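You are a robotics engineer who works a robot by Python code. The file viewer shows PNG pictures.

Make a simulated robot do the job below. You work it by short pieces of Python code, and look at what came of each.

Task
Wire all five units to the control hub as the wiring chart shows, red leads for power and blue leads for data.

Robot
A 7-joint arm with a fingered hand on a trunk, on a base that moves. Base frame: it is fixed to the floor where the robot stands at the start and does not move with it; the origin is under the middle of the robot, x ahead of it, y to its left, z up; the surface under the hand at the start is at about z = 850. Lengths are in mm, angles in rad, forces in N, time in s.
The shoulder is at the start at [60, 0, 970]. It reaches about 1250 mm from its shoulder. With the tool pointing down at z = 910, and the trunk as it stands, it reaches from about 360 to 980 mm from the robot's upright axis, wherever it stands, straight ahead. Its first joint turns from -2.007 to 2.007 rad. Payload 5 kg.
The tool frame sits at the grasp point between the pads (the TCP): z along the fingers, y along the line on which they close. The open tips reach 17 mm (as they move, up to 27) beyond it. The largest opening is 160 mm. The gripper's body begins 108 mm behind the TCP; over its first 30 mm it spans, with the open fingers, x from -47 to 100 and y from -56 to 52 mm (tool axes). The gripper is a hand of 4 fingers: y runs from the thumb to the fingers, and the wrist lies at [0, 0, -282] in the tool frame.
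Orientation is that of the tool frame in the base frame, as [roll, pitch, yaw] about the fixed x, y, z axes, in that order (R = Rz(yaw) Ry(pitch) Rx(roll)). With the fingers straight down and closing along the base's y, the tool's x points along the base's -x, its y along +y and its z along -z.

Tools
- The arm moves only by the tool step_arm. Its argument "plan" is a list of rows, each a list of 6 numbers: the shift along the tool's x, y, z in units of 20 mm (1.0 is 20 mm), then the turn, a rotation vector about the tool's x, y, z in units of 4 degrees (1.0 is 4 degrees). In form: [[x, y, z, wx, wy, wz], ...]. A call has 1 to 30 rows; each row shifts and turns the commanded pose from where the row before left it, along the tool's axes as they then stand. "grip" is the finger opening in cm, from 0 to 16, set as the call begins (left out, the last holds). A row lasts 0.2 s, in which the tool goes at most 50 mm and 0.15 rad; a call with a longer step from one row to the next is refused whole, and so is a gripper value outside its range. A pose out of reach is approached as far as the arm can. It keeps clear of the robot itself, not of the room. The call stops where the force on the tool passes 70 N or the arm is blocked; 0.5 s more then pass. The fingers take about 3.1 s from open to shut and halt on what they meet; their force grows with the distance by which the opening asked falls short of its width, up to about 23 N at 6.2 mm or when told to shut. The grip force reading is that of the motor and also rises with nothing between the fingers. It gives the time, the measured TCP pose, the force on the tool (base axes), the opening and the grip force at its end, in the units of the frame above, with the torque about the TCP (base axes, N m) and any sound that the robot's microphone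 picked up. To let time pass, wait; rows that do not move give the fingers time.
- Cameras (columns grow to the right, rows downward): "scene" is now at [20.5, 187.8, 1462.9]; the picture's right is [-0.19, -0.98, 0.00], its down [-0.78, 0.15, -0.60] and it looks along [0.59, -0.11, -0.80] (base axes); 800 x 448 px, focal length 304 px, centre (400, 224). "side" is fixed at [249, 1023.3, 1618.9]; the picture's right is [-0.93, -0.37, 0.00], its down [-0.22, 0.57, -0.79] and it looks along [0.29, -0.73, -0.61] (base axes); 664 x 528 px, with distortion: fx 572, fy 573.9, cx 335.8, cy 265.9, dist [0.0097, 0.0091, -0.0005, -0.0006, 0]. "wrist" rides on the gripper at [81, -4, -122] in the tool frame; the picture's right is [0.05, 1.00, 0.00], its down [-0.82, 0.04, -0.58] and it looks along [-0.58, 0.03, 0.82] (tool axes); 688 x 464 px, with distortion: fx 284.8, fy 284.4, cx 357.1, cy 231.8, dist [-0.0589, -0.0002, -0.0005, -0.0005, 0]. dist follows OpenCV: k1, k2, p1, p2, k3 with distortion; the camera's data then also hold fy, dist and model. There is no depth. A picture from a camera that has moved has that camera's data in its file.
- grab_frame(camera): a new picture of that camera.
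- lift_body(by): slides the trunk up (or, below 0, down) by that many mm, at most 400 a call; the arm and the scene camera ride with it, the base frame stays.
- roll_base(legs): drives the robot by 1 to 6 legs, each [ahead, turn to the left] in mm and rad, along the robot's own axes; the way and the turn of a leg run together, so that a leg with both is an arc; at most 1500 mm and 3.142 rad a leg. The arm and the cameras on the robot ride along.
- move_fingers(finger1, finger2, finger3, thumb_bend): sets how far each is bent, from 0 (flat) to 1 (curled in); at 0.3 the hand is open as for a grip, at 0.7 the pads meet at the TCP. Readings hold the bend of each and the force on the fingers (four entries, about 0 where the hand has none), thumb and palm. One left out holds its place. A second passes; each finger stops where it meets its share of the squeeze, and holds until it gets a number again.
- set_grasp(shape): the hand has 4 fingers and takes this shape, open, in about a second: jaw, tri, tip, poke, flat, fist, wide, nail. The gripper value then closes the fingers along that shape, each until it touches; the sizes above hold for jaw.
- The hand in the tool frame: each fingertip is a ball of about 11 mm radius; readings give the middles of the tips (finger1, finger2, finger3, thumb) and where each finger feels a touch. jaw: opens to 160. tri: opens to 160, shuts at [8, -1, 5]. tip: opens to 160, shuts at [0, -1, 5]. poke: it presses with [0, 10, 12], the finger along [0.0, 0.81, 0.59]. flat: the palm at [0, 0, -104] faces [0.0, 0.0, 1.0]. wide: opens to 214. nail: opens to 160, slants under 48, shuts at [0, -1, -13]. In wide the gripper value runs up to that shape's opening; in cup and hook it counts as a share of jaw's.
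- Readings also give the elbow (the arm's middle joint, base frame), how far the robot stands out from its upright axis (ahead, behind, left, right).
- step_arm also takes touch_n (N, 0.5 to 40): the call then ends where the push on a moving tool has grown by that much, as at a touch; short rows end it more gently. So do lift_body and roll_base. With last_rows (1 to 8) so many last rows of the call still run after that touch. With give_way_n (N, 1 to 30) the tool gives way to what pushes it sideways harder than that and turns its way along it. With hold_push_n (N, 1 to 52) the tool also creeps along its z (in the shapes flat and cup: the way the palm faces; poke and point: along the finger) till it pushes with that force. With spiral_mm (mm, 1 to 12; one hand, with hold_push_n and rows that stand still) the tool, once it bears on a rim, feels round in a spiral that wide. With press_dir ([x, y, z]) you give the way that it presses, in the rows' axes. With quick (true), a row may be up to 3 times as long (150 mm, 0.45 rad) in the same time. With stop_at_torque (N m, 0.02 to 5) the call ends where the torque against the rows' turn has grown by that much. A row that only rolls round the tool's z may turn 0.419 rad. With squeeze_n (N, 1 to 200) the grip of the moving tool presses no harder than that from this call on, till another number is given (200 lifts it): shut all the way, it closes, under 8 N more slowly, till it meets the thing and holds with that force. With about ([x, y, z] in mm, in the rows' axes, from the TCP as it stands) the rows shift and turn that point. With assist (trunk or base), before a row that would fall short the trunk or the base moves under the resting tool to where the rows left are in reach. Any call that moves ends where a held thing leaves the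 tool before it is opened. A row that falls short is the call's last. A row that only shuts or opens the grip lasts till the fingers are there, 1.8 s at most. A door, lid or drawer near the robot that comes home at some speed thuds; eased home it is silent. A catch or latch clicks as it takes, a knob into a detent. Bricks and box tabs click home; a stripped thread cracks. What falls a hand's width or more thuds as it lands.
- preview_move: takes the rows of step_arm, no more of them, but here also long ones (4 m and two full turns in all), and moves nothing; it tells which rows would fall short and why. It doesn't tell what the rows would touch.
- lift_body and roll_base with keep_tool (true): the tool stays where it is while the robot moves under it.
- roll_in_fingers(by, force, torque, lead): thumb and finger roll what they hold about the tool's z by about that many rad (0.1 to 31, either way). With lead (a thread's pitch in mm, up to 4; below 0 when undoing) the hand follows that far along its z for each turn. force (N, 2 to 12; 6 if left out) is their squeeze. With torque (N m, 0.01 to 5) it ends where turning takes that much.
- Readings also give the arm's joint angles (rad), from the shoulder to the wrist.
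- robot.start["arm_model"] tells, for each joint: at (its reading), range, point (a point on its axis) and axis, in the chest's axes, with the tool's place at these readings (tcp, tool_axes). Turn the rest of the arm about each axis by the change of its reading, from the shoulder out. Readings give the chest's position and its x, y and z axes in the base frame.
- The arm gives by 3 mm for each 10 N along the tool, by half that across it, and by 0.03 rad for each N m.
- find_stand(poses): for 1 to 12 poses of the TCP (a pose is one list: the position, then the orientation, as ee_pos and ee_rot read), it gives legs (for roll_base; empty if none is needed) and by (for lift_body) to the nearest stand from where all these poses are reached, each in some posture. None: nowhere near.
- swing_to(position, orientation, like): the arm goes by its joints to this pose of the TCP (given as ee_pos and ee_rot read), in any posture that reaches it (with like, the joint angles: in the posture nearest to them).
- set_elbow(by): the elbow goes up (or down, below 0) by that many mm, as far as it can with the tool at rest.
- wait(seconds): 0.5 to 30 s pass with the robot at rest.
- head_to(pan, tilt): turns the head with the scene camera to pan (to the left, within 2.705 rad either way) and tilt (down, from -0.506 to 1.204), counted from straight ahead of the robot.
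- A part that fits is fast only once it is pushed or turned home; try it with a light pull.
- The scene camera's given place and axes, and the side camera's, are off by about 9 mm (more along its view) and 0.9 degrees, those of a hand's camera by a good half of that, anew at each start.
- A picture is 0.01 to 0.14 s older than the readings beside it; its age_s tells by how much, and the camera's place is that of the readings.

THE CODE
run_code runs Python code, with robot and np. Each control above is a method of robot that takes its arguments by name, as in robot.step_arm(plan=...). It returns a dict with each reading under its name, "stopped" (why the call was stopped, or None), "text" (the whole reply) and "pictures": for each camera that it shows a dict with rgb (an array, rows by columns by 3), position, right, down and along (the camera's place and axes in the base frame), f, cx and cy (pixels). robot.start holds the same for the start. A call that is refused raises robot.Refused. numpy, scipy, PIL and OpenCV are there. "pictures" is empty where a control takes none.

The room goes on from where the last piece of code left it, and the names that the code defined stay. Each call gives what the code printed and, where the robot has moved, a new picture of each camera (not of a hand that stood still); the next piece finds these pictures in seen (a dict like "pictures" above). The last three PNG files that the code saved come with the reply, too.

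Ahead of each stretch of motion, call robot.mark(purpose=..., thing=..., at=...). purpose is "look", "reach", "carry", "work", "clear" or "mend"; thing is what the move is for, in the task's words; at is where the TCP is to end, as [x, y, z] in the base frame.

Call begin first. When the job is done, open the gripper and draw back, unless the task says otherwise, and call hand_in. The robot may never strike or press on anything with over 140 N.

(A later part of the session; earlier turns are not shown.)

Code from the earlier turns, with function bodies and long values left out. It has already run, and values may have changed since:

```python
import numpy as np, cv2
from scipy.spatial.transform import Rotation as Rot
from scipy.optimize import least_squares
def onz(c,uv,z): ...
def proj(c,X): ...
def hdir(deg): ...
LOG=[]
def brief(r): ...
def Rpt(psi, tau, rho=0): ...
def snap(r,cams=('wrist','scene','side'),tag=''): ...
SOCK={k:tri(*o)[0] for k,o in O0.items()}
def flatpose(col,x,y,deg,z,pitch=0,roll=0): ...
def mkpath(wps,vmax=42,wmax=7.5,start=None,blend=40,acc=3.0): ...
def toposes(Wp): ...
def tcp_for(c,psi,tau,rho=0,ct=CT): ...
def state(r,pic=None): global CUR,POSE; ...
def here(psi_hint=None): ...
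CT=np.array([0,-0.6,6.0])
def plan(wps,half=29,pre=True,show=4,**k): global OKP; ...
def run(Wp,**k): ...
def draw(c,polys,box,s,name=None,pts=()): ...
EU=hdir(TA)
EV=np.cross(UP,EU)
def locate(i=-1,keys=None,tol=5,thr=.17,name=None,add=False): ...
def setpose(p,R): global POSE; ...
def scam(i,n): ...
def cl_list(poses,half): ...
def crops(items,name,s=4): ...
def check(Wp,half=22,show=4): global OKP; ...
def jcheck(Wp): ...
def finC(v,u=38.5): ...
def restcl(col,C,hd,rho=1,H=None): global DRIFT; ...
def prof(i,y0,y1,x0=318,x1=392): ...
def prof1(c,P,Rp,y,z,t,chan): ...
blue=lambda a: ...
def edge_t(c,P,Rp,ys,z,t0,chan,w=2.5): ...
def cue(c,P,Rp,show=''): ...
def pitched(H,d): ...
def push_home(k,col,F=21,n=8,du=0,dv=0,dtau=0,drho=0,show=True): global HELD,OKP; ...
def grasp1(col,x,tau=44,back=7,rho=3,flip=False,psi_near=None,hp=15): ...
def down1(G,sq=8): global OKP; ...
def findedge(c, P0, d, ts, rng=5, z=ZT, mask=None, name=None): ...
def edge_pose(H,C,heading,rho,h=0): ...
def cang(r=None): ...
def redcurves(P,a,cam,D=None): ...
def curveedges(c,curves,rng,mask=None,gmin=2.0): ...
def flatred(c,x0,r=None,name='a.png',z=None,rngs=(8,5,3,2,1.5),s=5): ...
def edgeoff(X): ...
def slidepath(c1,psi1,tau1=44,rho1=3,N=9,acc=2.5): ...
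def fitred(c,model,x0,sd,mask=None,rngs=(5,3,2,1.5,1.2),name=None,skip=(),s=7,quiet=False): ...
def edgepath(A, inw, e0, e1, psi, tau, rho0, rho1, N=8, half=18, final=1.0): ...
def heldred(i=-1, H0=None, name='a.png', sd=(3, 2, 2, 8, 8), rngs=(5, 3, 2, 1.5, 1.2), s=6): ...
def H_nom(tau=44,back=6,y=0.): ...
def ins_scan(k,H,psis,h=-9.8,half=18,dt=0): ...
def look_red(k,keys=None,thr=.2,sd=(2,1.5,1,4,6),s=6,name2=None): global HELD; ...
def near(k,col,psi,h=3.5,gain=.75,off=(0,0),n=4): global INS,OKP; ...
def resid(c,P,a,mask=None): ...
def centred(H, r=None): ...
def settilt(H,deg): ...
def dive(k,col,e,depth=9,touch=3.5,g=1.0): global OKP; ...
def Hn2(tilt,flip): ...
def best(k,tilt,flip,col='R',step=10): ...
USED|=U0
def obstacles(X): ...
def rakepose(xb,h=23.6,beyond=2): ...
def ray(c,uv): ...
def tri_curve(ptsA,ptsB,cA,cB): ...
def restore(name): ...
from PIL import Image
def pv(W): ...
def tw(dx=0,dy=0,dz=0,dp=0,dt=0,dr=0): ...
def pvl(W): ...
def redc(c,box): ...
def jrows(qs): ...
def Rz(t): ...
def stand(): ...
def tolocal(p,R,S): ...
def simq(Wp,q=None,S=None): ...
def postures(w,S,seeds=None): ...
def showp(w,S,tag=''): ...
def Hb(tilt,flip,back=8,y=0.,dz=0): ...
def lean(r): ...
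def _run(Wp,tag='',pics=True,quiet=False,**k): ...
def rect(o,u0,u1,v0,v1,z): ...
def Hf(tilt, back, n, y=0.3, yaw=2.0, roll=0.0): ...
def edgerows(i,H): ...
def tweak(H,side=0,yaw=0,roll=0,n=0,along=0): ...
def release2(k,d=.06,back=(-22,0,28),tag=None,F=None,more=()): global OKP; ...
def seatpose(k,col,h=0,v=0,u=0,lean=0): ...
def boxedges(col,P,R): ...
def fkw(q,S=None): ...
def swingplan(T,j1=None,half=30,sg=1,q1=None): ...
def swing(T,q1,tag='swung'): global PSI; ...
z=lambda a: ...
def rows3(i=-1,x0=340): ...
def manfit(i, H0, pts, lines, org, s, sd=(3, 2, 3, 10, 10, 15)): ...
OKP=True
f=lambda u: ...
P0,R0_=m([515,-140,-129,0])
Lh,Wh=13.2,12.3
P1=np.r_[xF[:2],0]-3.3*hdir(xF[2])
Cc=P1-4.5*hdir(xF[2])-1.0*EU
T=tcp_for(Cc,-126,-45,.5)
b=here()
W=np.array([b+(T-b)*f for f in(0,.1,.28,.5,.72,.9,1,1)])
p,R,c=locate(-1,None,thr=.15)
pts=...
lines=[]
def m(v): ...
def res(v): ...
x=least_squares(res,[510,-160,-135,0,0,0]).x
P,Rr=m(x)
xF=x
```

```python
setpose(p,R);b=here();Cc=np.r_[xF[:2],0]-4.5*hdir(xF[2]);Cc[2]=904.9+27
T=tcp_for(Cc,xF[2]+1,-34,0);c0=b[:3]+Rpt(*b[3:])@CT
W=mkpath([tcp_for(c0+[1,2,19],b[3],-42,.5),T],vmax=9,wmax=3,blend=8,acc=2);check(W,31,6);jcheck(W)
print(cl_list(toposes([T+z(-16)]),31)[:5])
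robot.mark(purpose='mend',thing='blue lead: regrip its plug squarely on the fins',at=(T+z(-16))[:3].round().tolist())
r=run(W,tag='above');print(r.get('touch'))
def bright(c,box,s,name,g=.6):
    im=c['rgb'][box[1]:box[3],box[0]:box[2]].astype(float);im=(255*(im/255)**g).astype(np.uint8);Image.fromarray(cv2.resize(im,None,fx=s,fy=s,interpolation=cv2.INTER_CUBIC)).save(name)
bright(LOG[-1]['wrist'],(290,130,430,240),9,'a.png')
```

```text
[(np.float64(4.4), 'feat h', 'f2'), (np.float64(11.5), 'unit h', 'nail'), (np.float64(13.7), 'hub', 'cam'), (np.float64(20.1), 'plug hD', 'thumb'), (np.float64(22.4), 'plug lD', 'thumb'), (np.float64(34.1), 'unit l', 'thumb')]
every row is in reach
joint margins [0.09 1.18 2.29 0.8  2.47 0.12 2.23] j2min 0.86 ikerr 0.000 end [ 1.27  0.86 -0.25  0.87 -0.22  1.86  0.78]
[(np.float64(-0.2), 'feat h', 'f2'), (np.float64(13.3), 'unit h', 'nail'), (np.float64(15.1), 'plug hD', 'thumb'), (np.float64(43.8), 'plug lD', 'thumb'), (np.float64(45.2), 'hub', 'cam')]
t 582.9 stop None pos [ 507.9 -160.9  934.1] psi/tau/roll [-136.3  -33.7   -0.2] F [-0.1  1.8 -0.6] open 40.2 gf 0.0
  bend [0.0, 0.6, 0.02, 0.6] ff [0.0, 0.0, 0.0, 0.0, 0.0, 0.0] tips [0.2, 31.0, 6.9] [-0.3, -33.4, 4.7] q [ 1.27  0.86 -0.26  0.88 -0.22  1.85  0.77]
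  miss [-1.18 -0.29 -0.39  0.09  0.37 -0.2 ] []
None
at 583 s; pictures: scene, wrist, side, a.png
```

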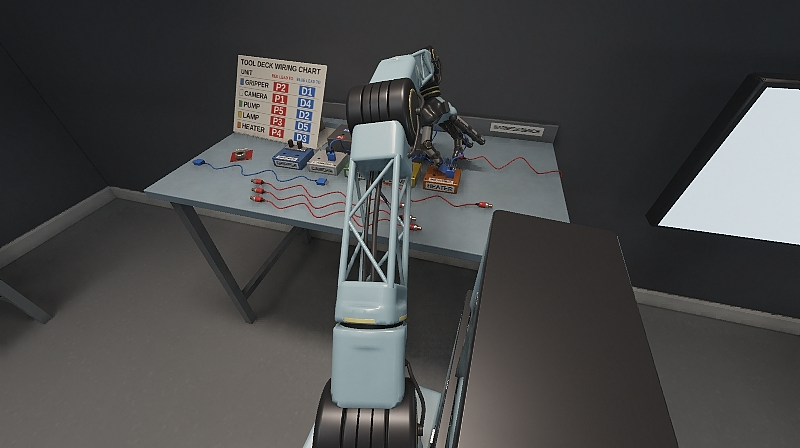

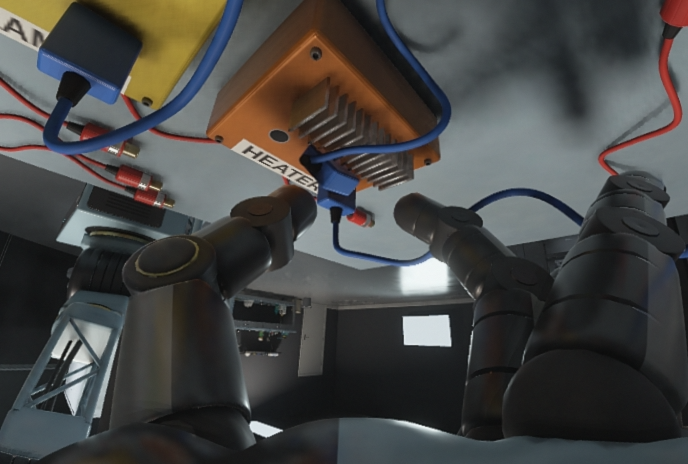

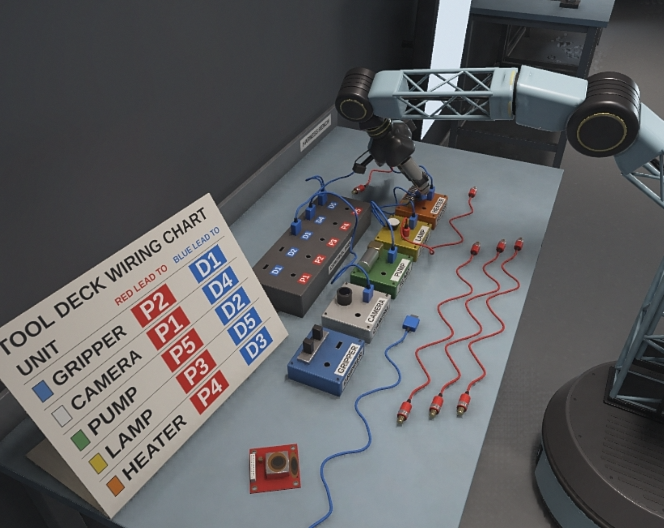

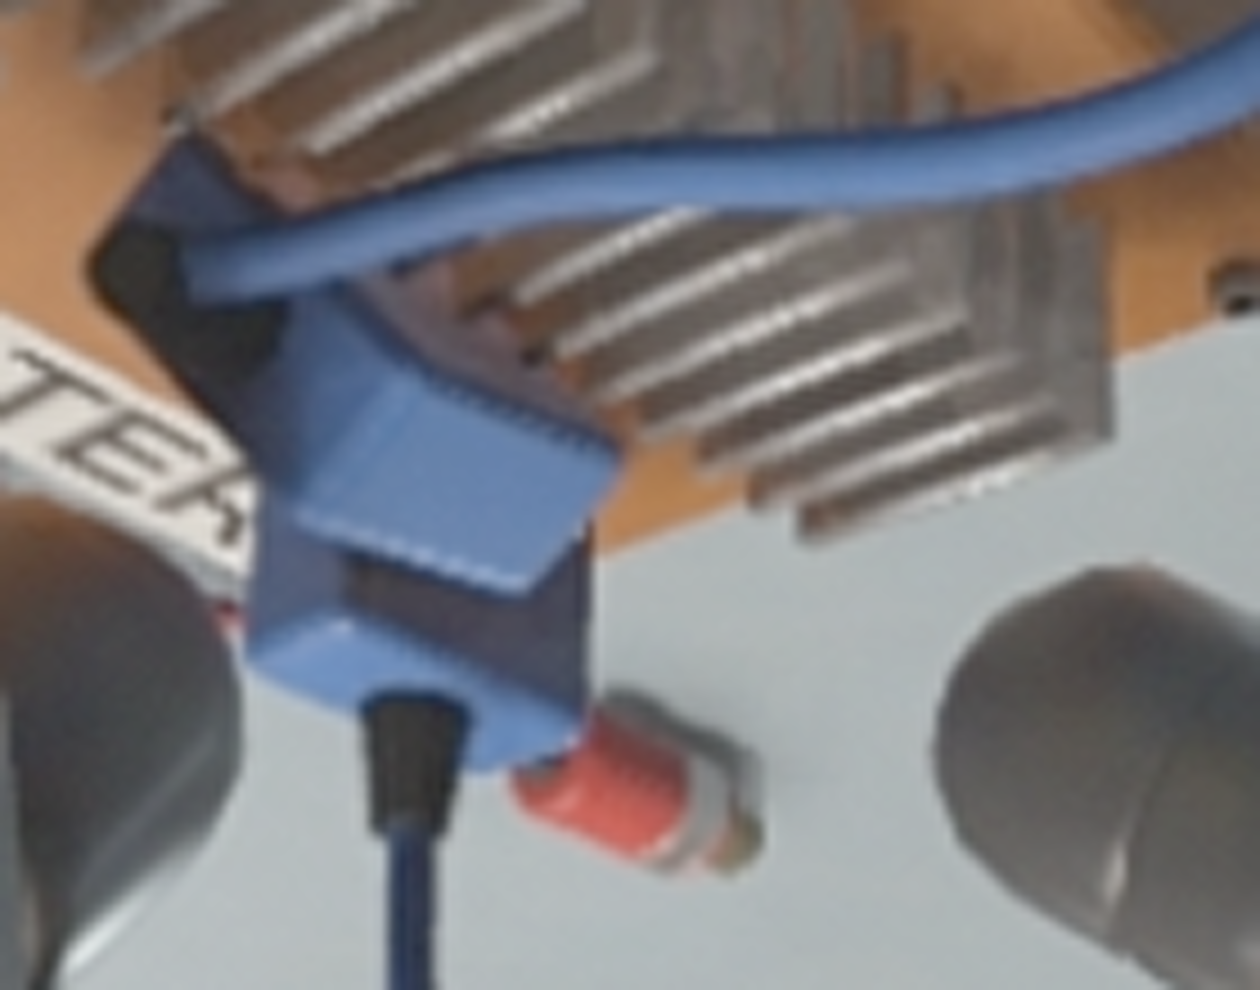

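```python
snap(CUR,tag='look')
crops([(LOG[-1]['side'],(345,150,455,245))],'a.png',11)
bright(LOG[-1]['wrist'],(270,0,480,240),5,'b.png')
```

```text
at 583 s; pictures: a.png, b.png
```

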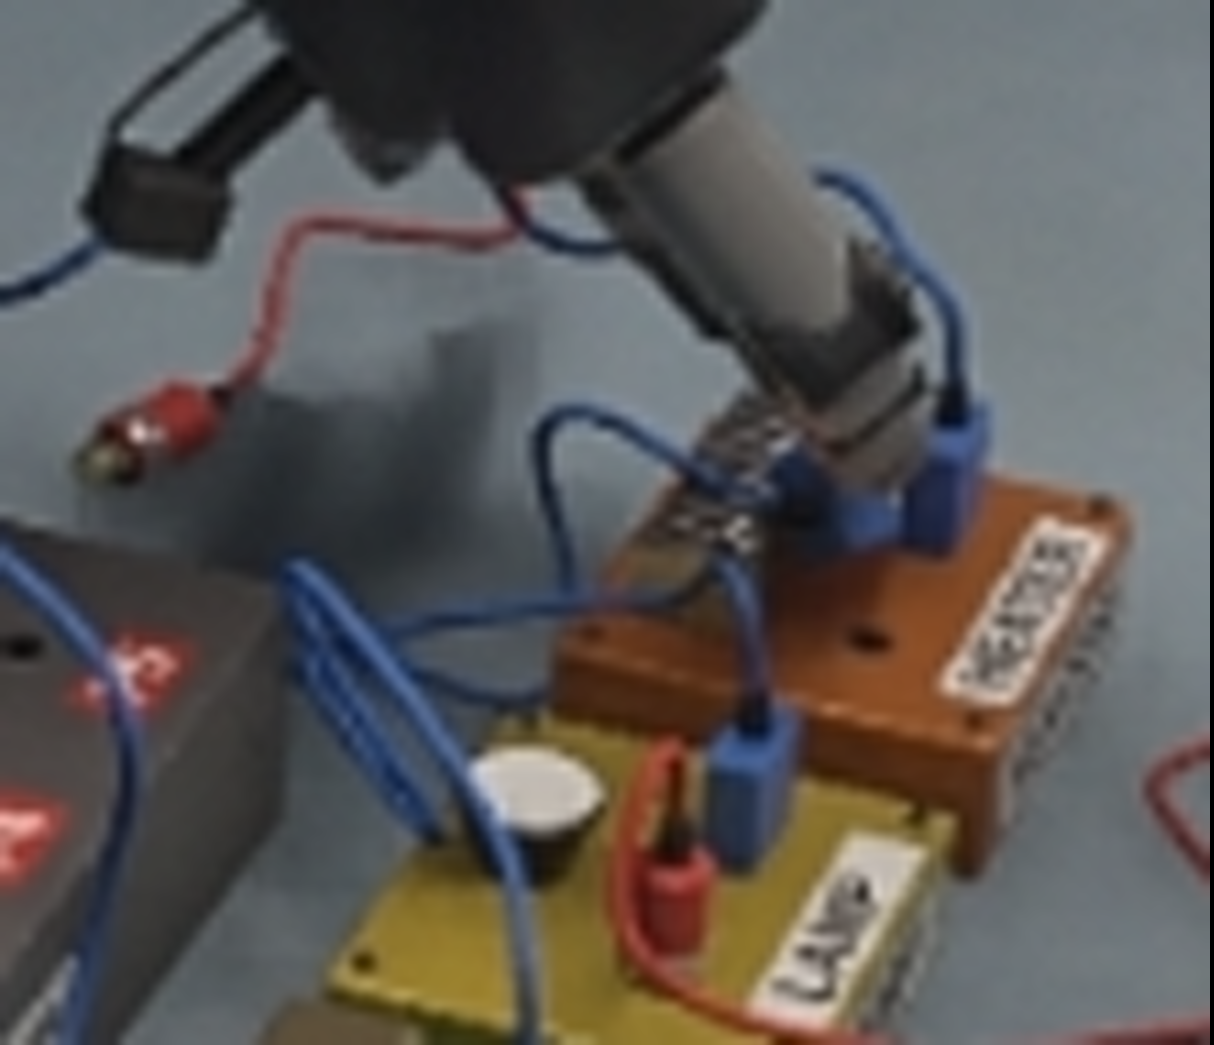

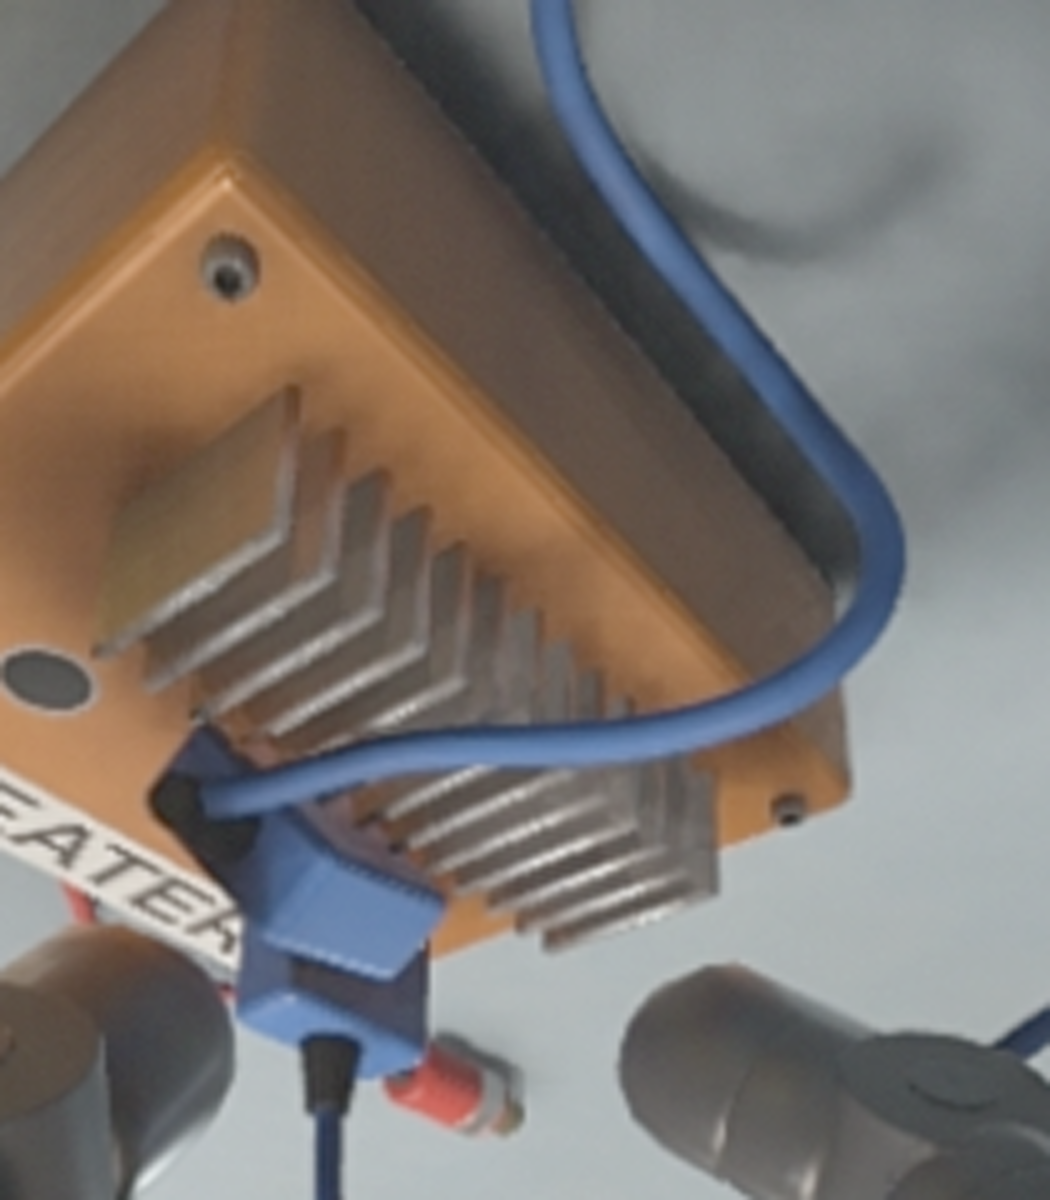

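```python
p,R,c=locate(-1,None,thr=.15);sd_=scam(-1,'side')
fa=lambda u:(np.array(u,float)+.5)/5-.5+(270,0);fb=lambda u:(np.array(u,float)+.5)/11-.5+(345,150)
A=[fa(u) for u in((215,805),(300,785),(400,752),(500,745),(600,745),(700,727),(800,687),(870,615),(882,540),(840,460),(760,370),(680,270))]
B=[fb(u) for u in((800,512),(745,490),(690,468),(640,432),(600,412),(565,412),(542,435),(545,480),(560,540),(570,590),(575,640))]
CB=tri_curve(A,B,c,sd_);print(proj(sd_,SOCK['hP']),fb((870,640)))
print([np.round([(X-SOCK['hP'])@EU,(X-SOCK['hP'])@EV]) for X in CB])
```

```text
locate [ 1.36  0.28  0.38 -0.41  1.19  0.27] {'hP': (np.float64(0.04), [0.0, 0.0])}
[312.6 160.6] [ 536. -114.  940.] 0.0
[329.6 156.6] [ 526. -128.  926.] 0.0
[349.6 150. ] [ 542. -125.  933.] 0.0
[369.6 148.6] [ 543. -134.  927.] 0.0
[389.6 148.6] [ 514. -185.  883.] 0.0
[409.6 145. ] [ 521. -198.  876.] 0.0
[429.6 137. ] [ 554. -163.  909.] 0.1
[443.6 122.6] [ 560. -165.  903.] 0.2
[446.  107.6] [ 561. -167.  893.] 0.1
[437.6  91.6] [ 558. -166.  882.] 0.2
[421.6  73.6] [ 553. -162.  869.] 0.1
[405.6  53.6] [ 548. -155.  857.] 0.0
[423.48 207.83] [423.64 207.73]
[array([58., 19.]), array([50.,  4.]), array([65.,  8.]), array([67., -1.]), array([ 40., -54.]), array([ 48., -66.]), array([ 79., -29.]), array([ 85., -31.]), array([ 87., -33.]), array([ 84., -32.]), array([ 78., -28.]), array([ 73., -22.])]
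at 583 s; pictures: none, as the robot has not moved
```

```python
for zz in(908,912): print(zz,[np.round(onz(c,u,zz)[:2]).tolist() for u in A[:7]],[np.round(onz(sd_,u,zz)[:2]).tolist() for u in B[:6]])
cA=c;b=here();T=tcp_for([545,-159,938],-202,0,0)
W=plan([b+[6,3,30,-14,10,0],T+z(28),T],26,vmax=22,wmax=8,blend=20);jcheck(W);print(cl_list(toposes([T+z(-28)]),24)[:4])
robot.mark(purpose='mend',thing='blue lead: take its cable to lift the plug out',at=(T+z(-28))[:3].round().tolist())
r=run(W,tag='over cable',grip=2.6);bright(LOG[-1]['wrist'],(240,60,480,300),5,'b.png')
```

```text
908 [[497.0, -141.0], [506.0, -144.0], [518.0, -147.0], [526.0, -153.0], [534.0, -159.0], [543.0, -163.0], [553.0, -164.0]] [[497.0, -142.0], [510.0, -147.0], [524.0, -151.0], [539.0, -162.0], [549.0, -167.0], [556.0, -164.0]]
912 [[502.0, -137.0], [511.0, -141.0], [522.0, -144.0], [530.0, -149.0], [537.0, -155.0], [545.0, -159.0], [555.0, -160.0]] [[496.0, -136.0], [509.0, -140.0], [523.0, -145.0], [537.0, -155.0], [548.0, -160.0], [555.0, -158.0]]
clear: feat h/f2 14.7@0, plug hD/thumb 17.2@0, plug hD/nail 17.6@0, feat h/thumb 18.5@0
13 rows; every row is in reach
joint margins [0.18 0.96 2.19 0.8  2.63 0.14 1.23] j2min 0.64 ikerr 0.000 end [ 1.29  0.65 -0.38  1.16  0.23  1.37  1.77]
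[(np.float64(1.5), 'feat h', 'f2'), (np.float64(11.1), 'unit h', 'f2'), (np.float64(37.3), 'plug hD', 'f2'), (np.float64(46.2), 'table', 'nail')]
t 586.1 stop None pos [ 543.2 -159.1  942.8] psi/tau/roll [158.3   0.1   0.2] F [0.2 0.  1.4] open 26.0 gf 0.1
  bend [0.02, 0.63, 0.07, 0.64] ff [0.0, 0.1, 0.0, 0.0, 0.0, 0.1] tips [-0.4, 24.1, 5.8] [-0.3, -26.3, 3.7] q [ 1.29  0.64 -0.38  1.17  0.22  1.37  1.77]
  miss [-0.76  1.74 -2.85  0.23  0.19  0.27] []
at 586 s; pictures: scene, wrist, side, b.png
```

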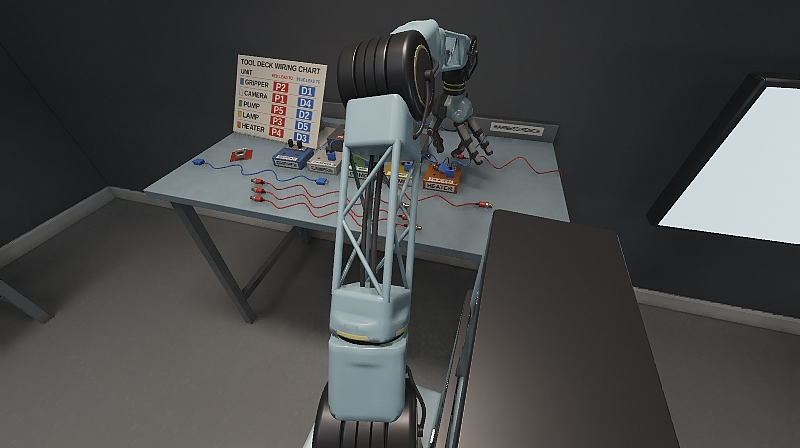

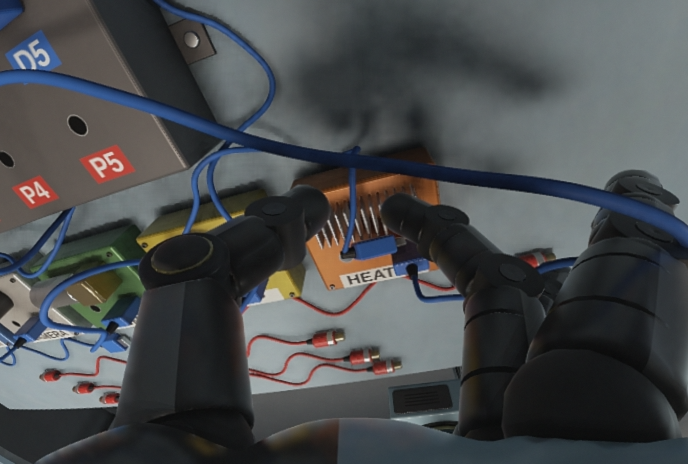

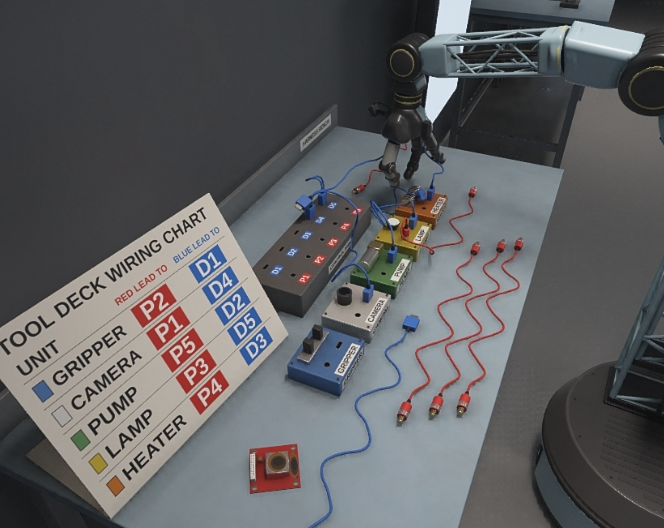

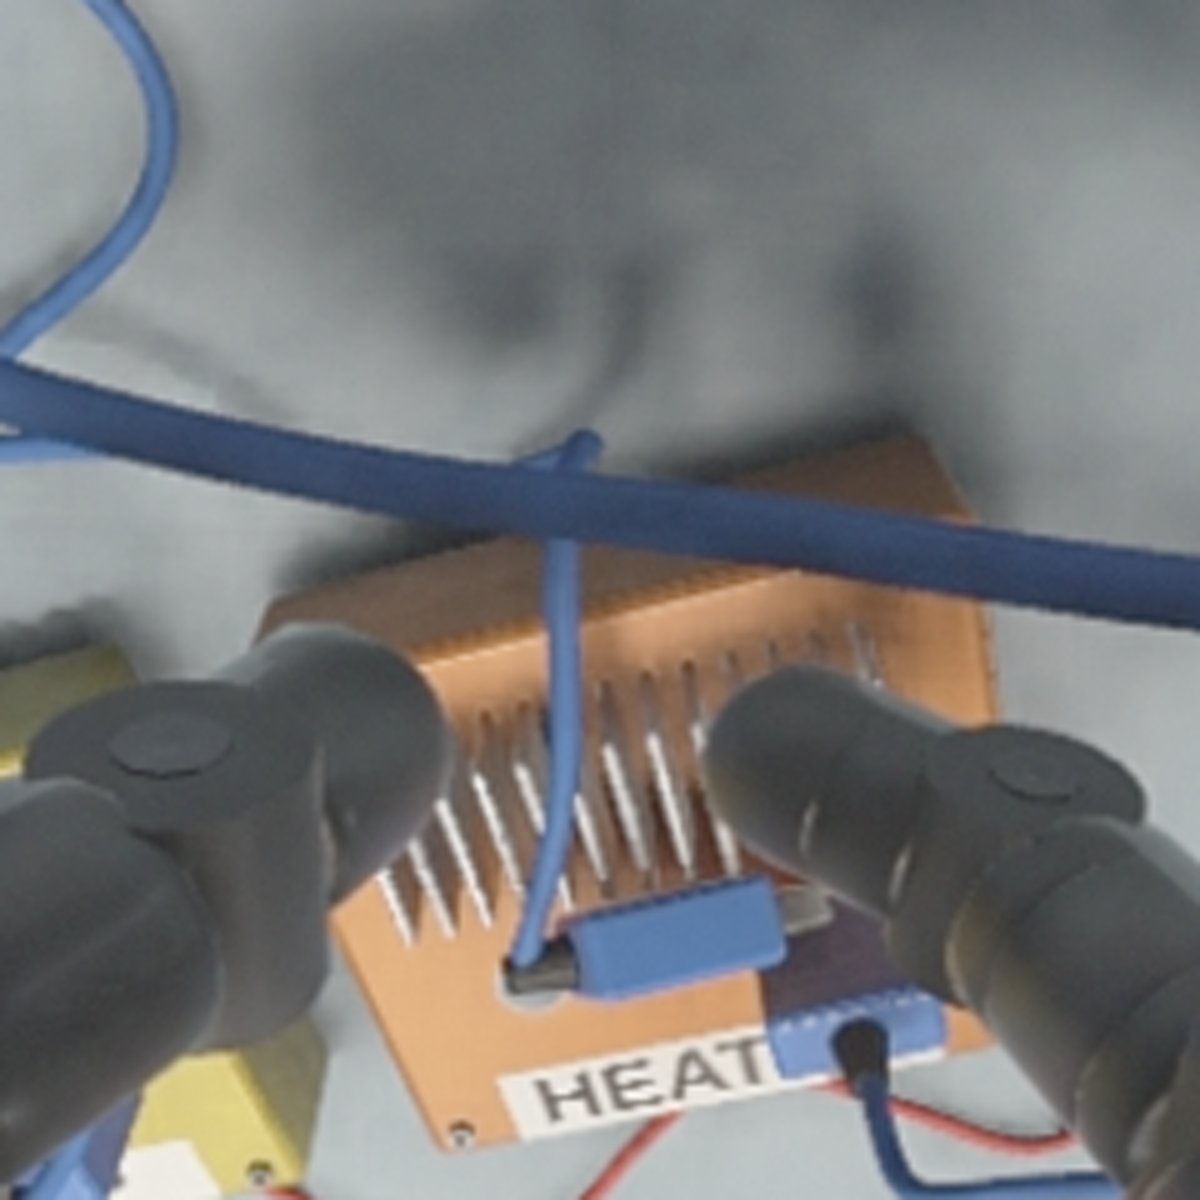

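```python
snap(CUR,tag='look')
crops([(LOG[-1]['side'],(270,90,470,250))],'a.png',8)
crops([(LOG[-1]['scene'],(380,70,520,200))],'b.png',8)
crops([(LOG[-3]['side'],(270,130,400,250)),(LOG[-5]['side'],(270,130,400,250))],'c.png',6);print(LOG[-3]['tag'],LOG[-5]['tag'])
```

```text
look look
at 586 s; pictures: a.png, b.png, c.png
```

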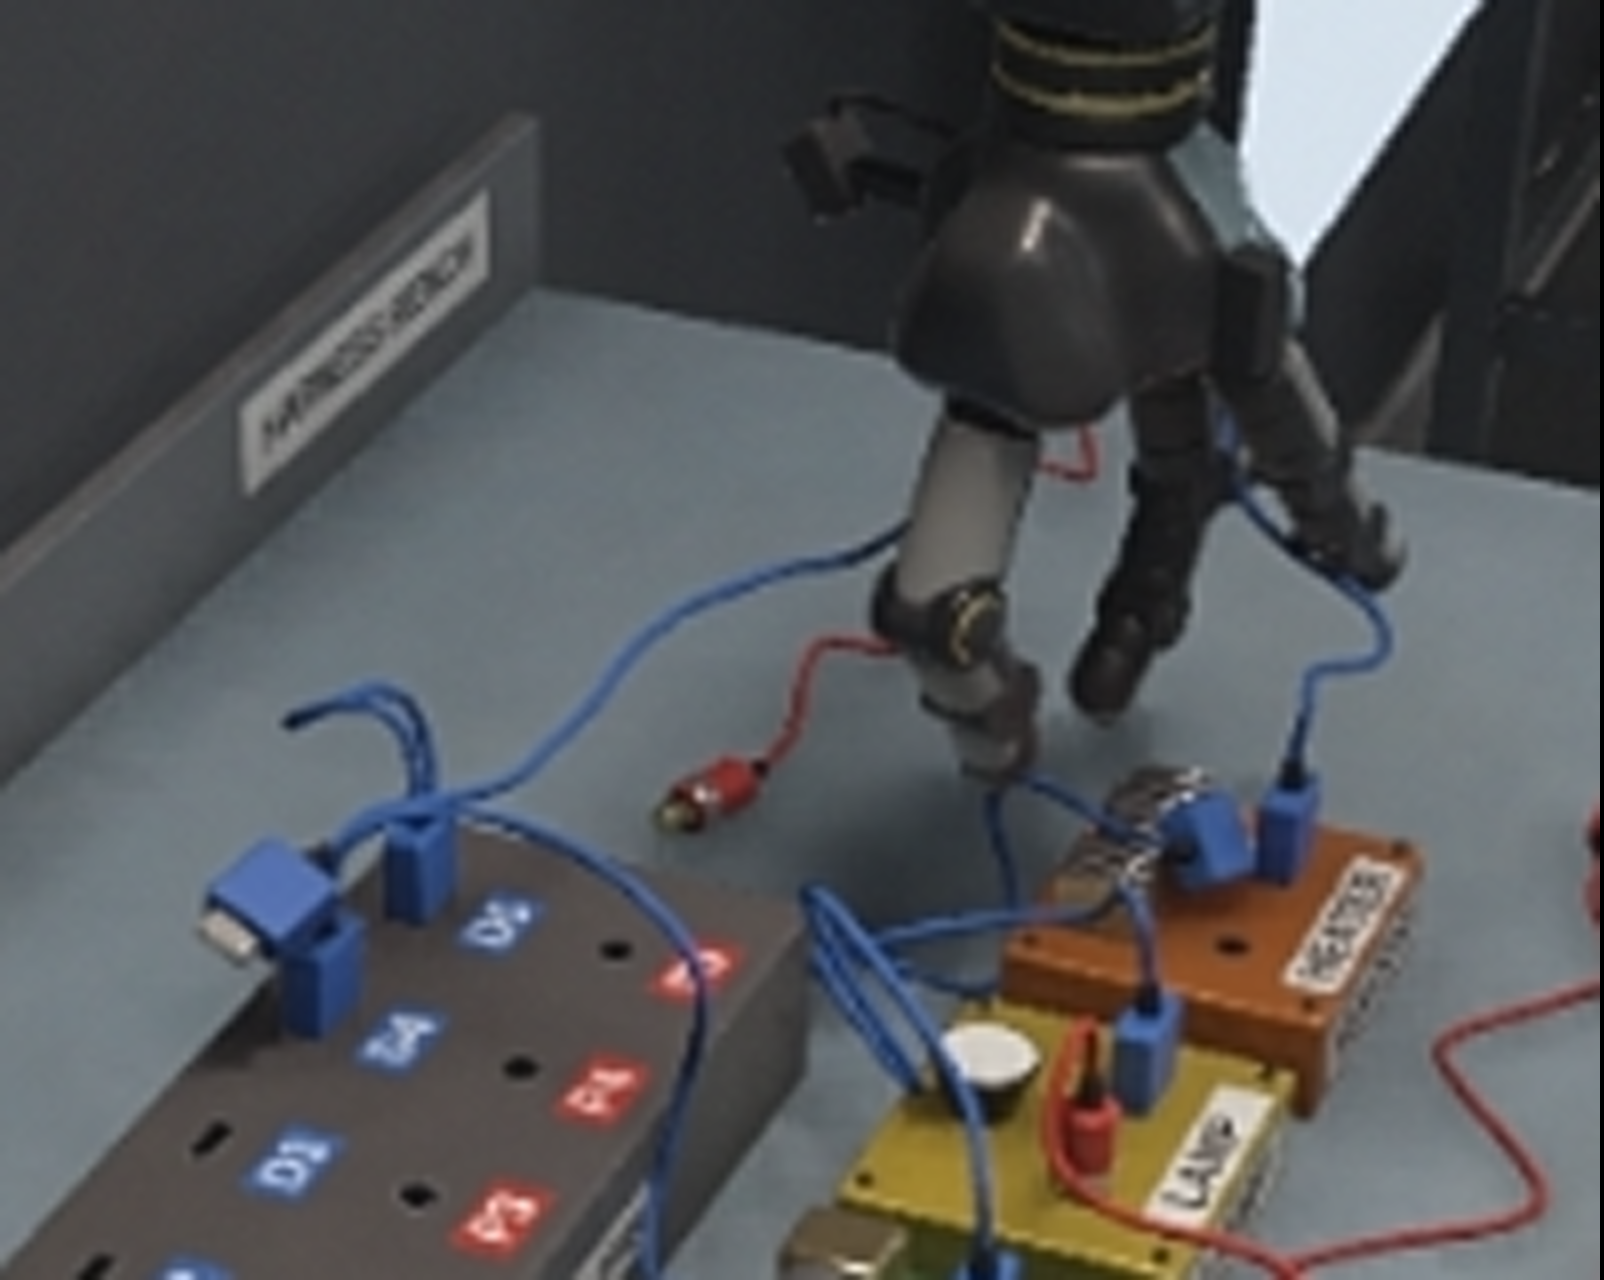

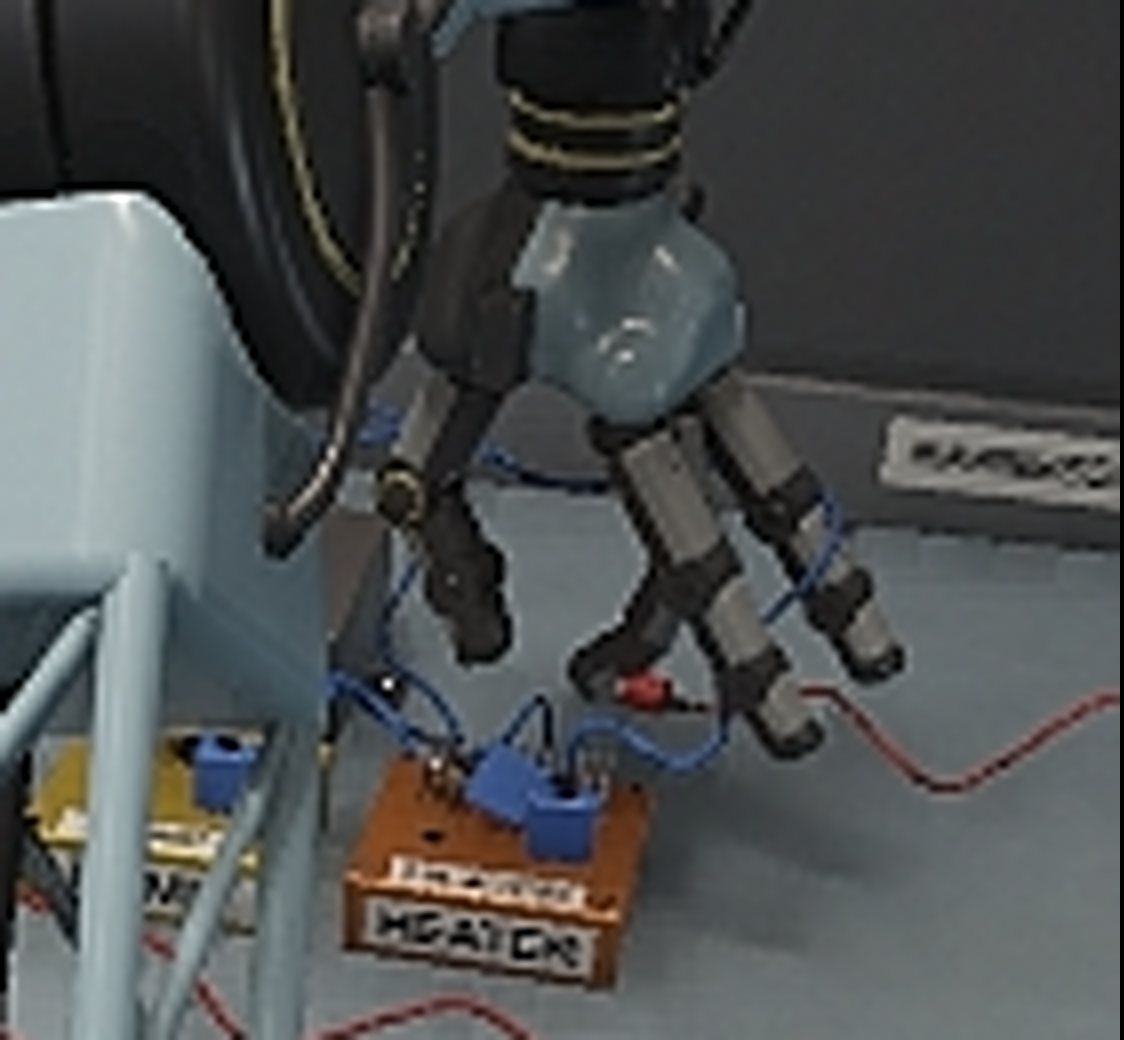

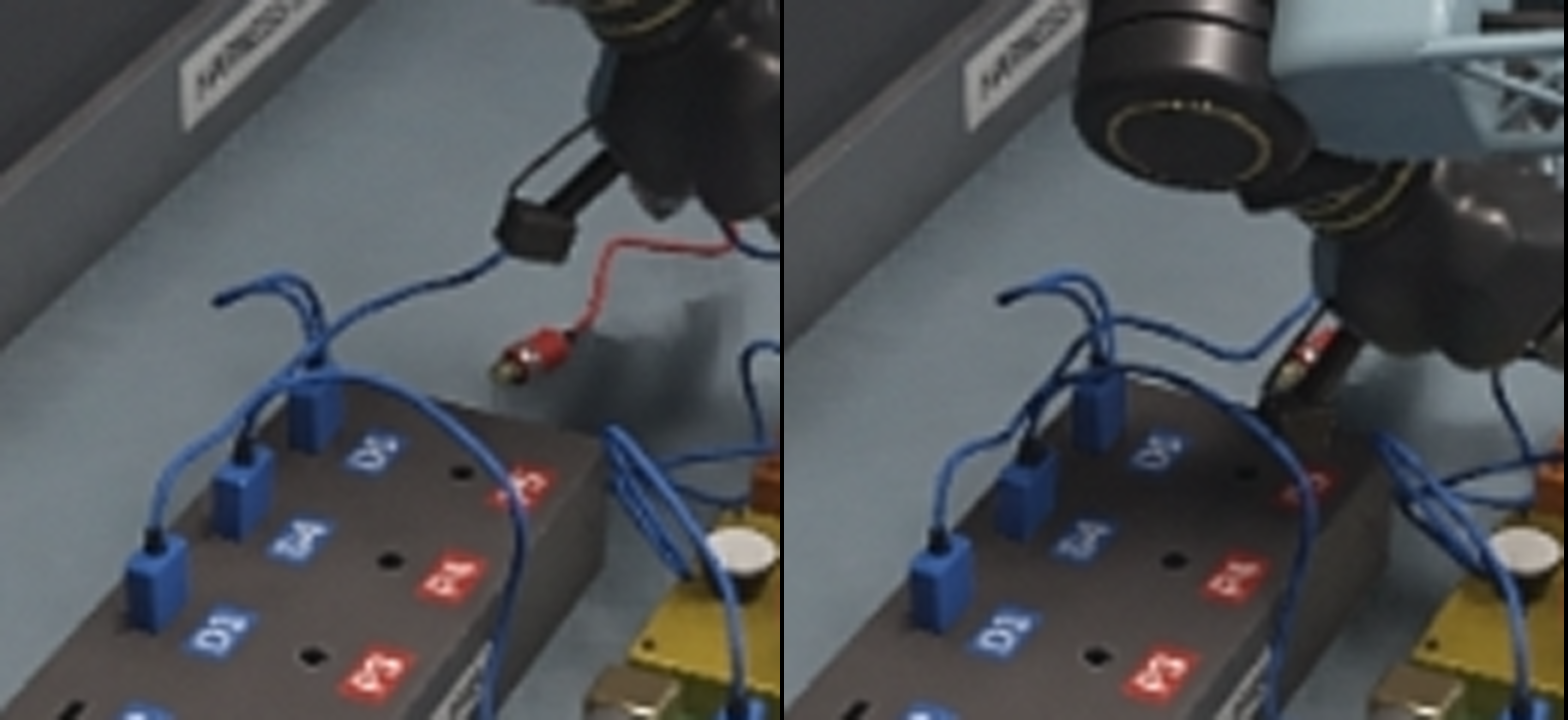

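```python
USED.discard('D3')
robot.mark(purpose='mend',thing='heater\'s blue lead: free its cable from the spare finger',at=here()[:3].round().tolist())
r=state(robot.move_fingers(finger1=.62));brief(r);r=state(robot.wait(seconds=.8));snap(r,tag='unhook')
crops([(LOG[-1]['side'],(270,110,470,250))],'a.png',7)
crops([(LOG[-1]['scene'],(410,90,520,200))],'b.png',7)
```

```text
t 587.4 stop None pos [ 543.2 -159.1  942.8] psi/tau/roll [158.3   0.1   0.2] F [0.1  0.13 0.09] open 128.1 gf 0.0
  bend [0.1, 0.63, 0.0, 0.64] ff [0.0, 0.0, 0.0, 0.0, 0.0, 0.1] tips [-0.4, 24.1, 5.8] [-0.3, -26.3, 3.7] q [ 1.29  0.64 -0.38  1.17  0.22  1.37  1.77]
at 589 s; pictures: scene, wrist, side, a.png, b.png
```

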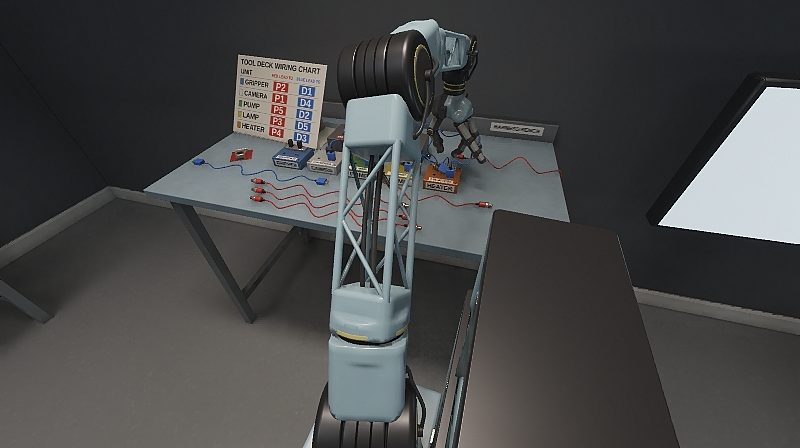

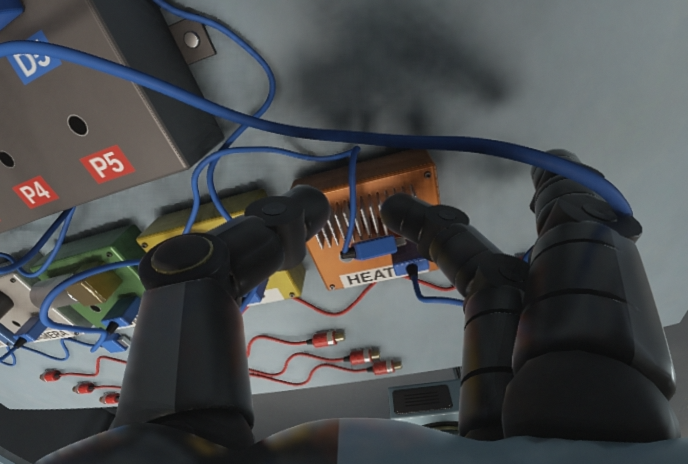

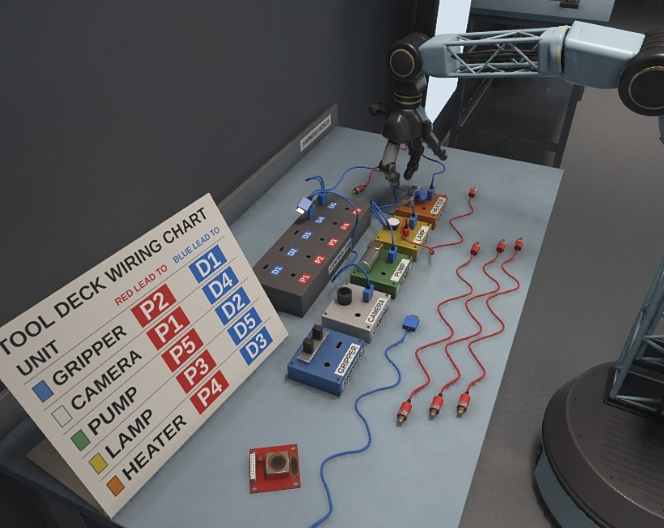

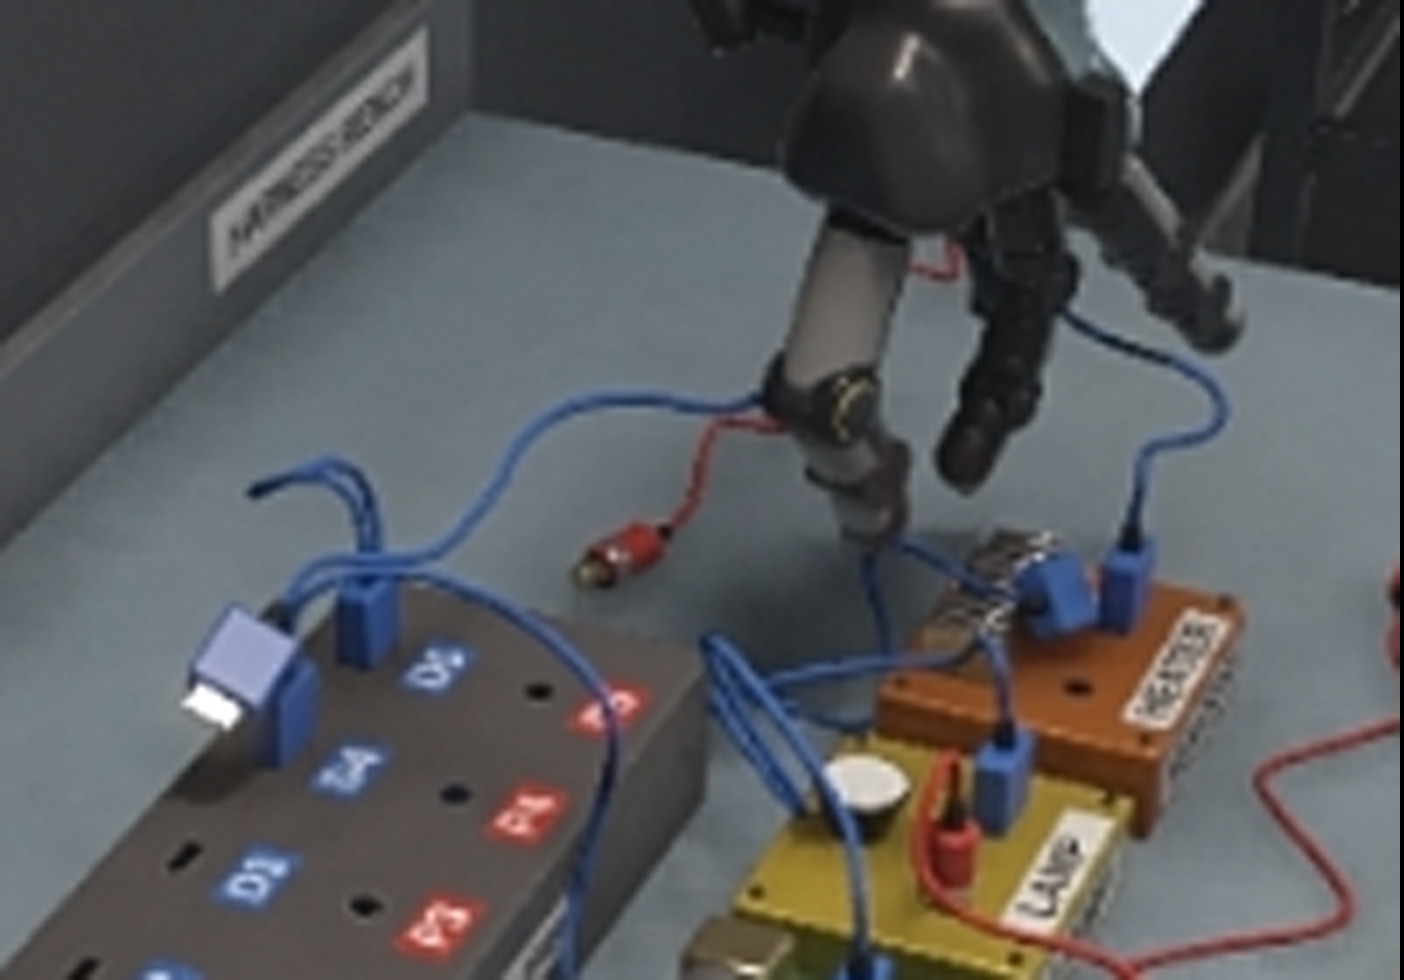

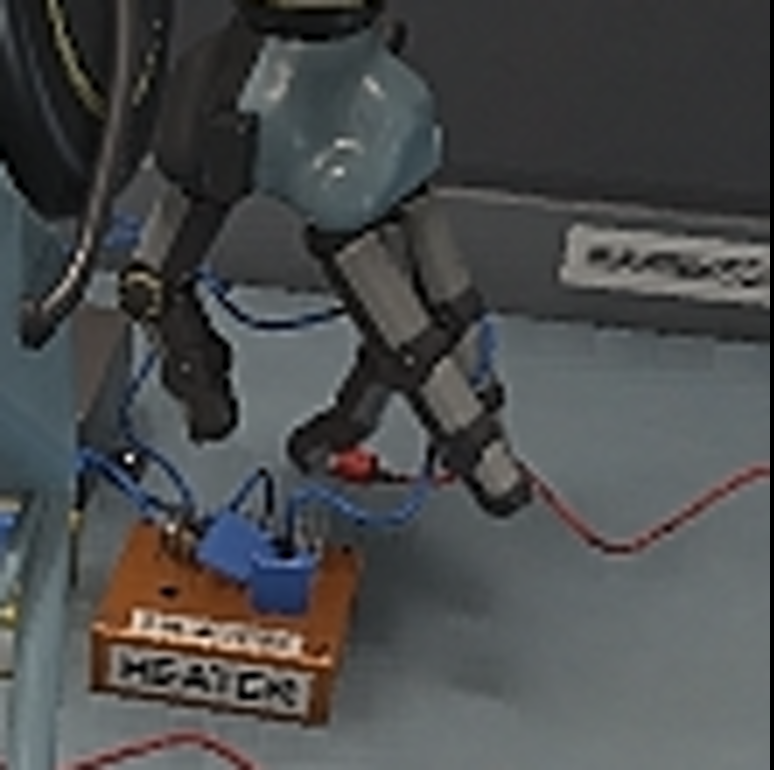

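```python
print(CUR['bend'],CUR['fingertips'])
r=state(robot.step_arm(plan=[[0]*6],squeeze_n=200));r=state(robot.move_fingers(finger1=.62));print(r['bend'],r['fingertips'],r['finger forces'])
snap(r,tag='unhook')
crops([(LOG[-1]['side'],(270,110,470,250))],'a.png',7)
```

```text
[0.24, 0.63, 0.0, 0.64] [[29.0, 98.2, 4.0], [-0.4, 24.1, 5.8], [-29.4, 126.1, -16.2], [-0.3, -26.3, 3.7]]
[0.52, 0.63, 0.0, 0.64] [[29.9, 43.2, 14.5], [-0.4, 24.1, 5.8], [-29.4, 126.1, -16.2], [-0.3, -26.3, 3.7]] [0.1, 0.0, 0.1, 0.1, 0.0, 0.1]
at 591 s; pictures: scene, wrist, side, a.png
```

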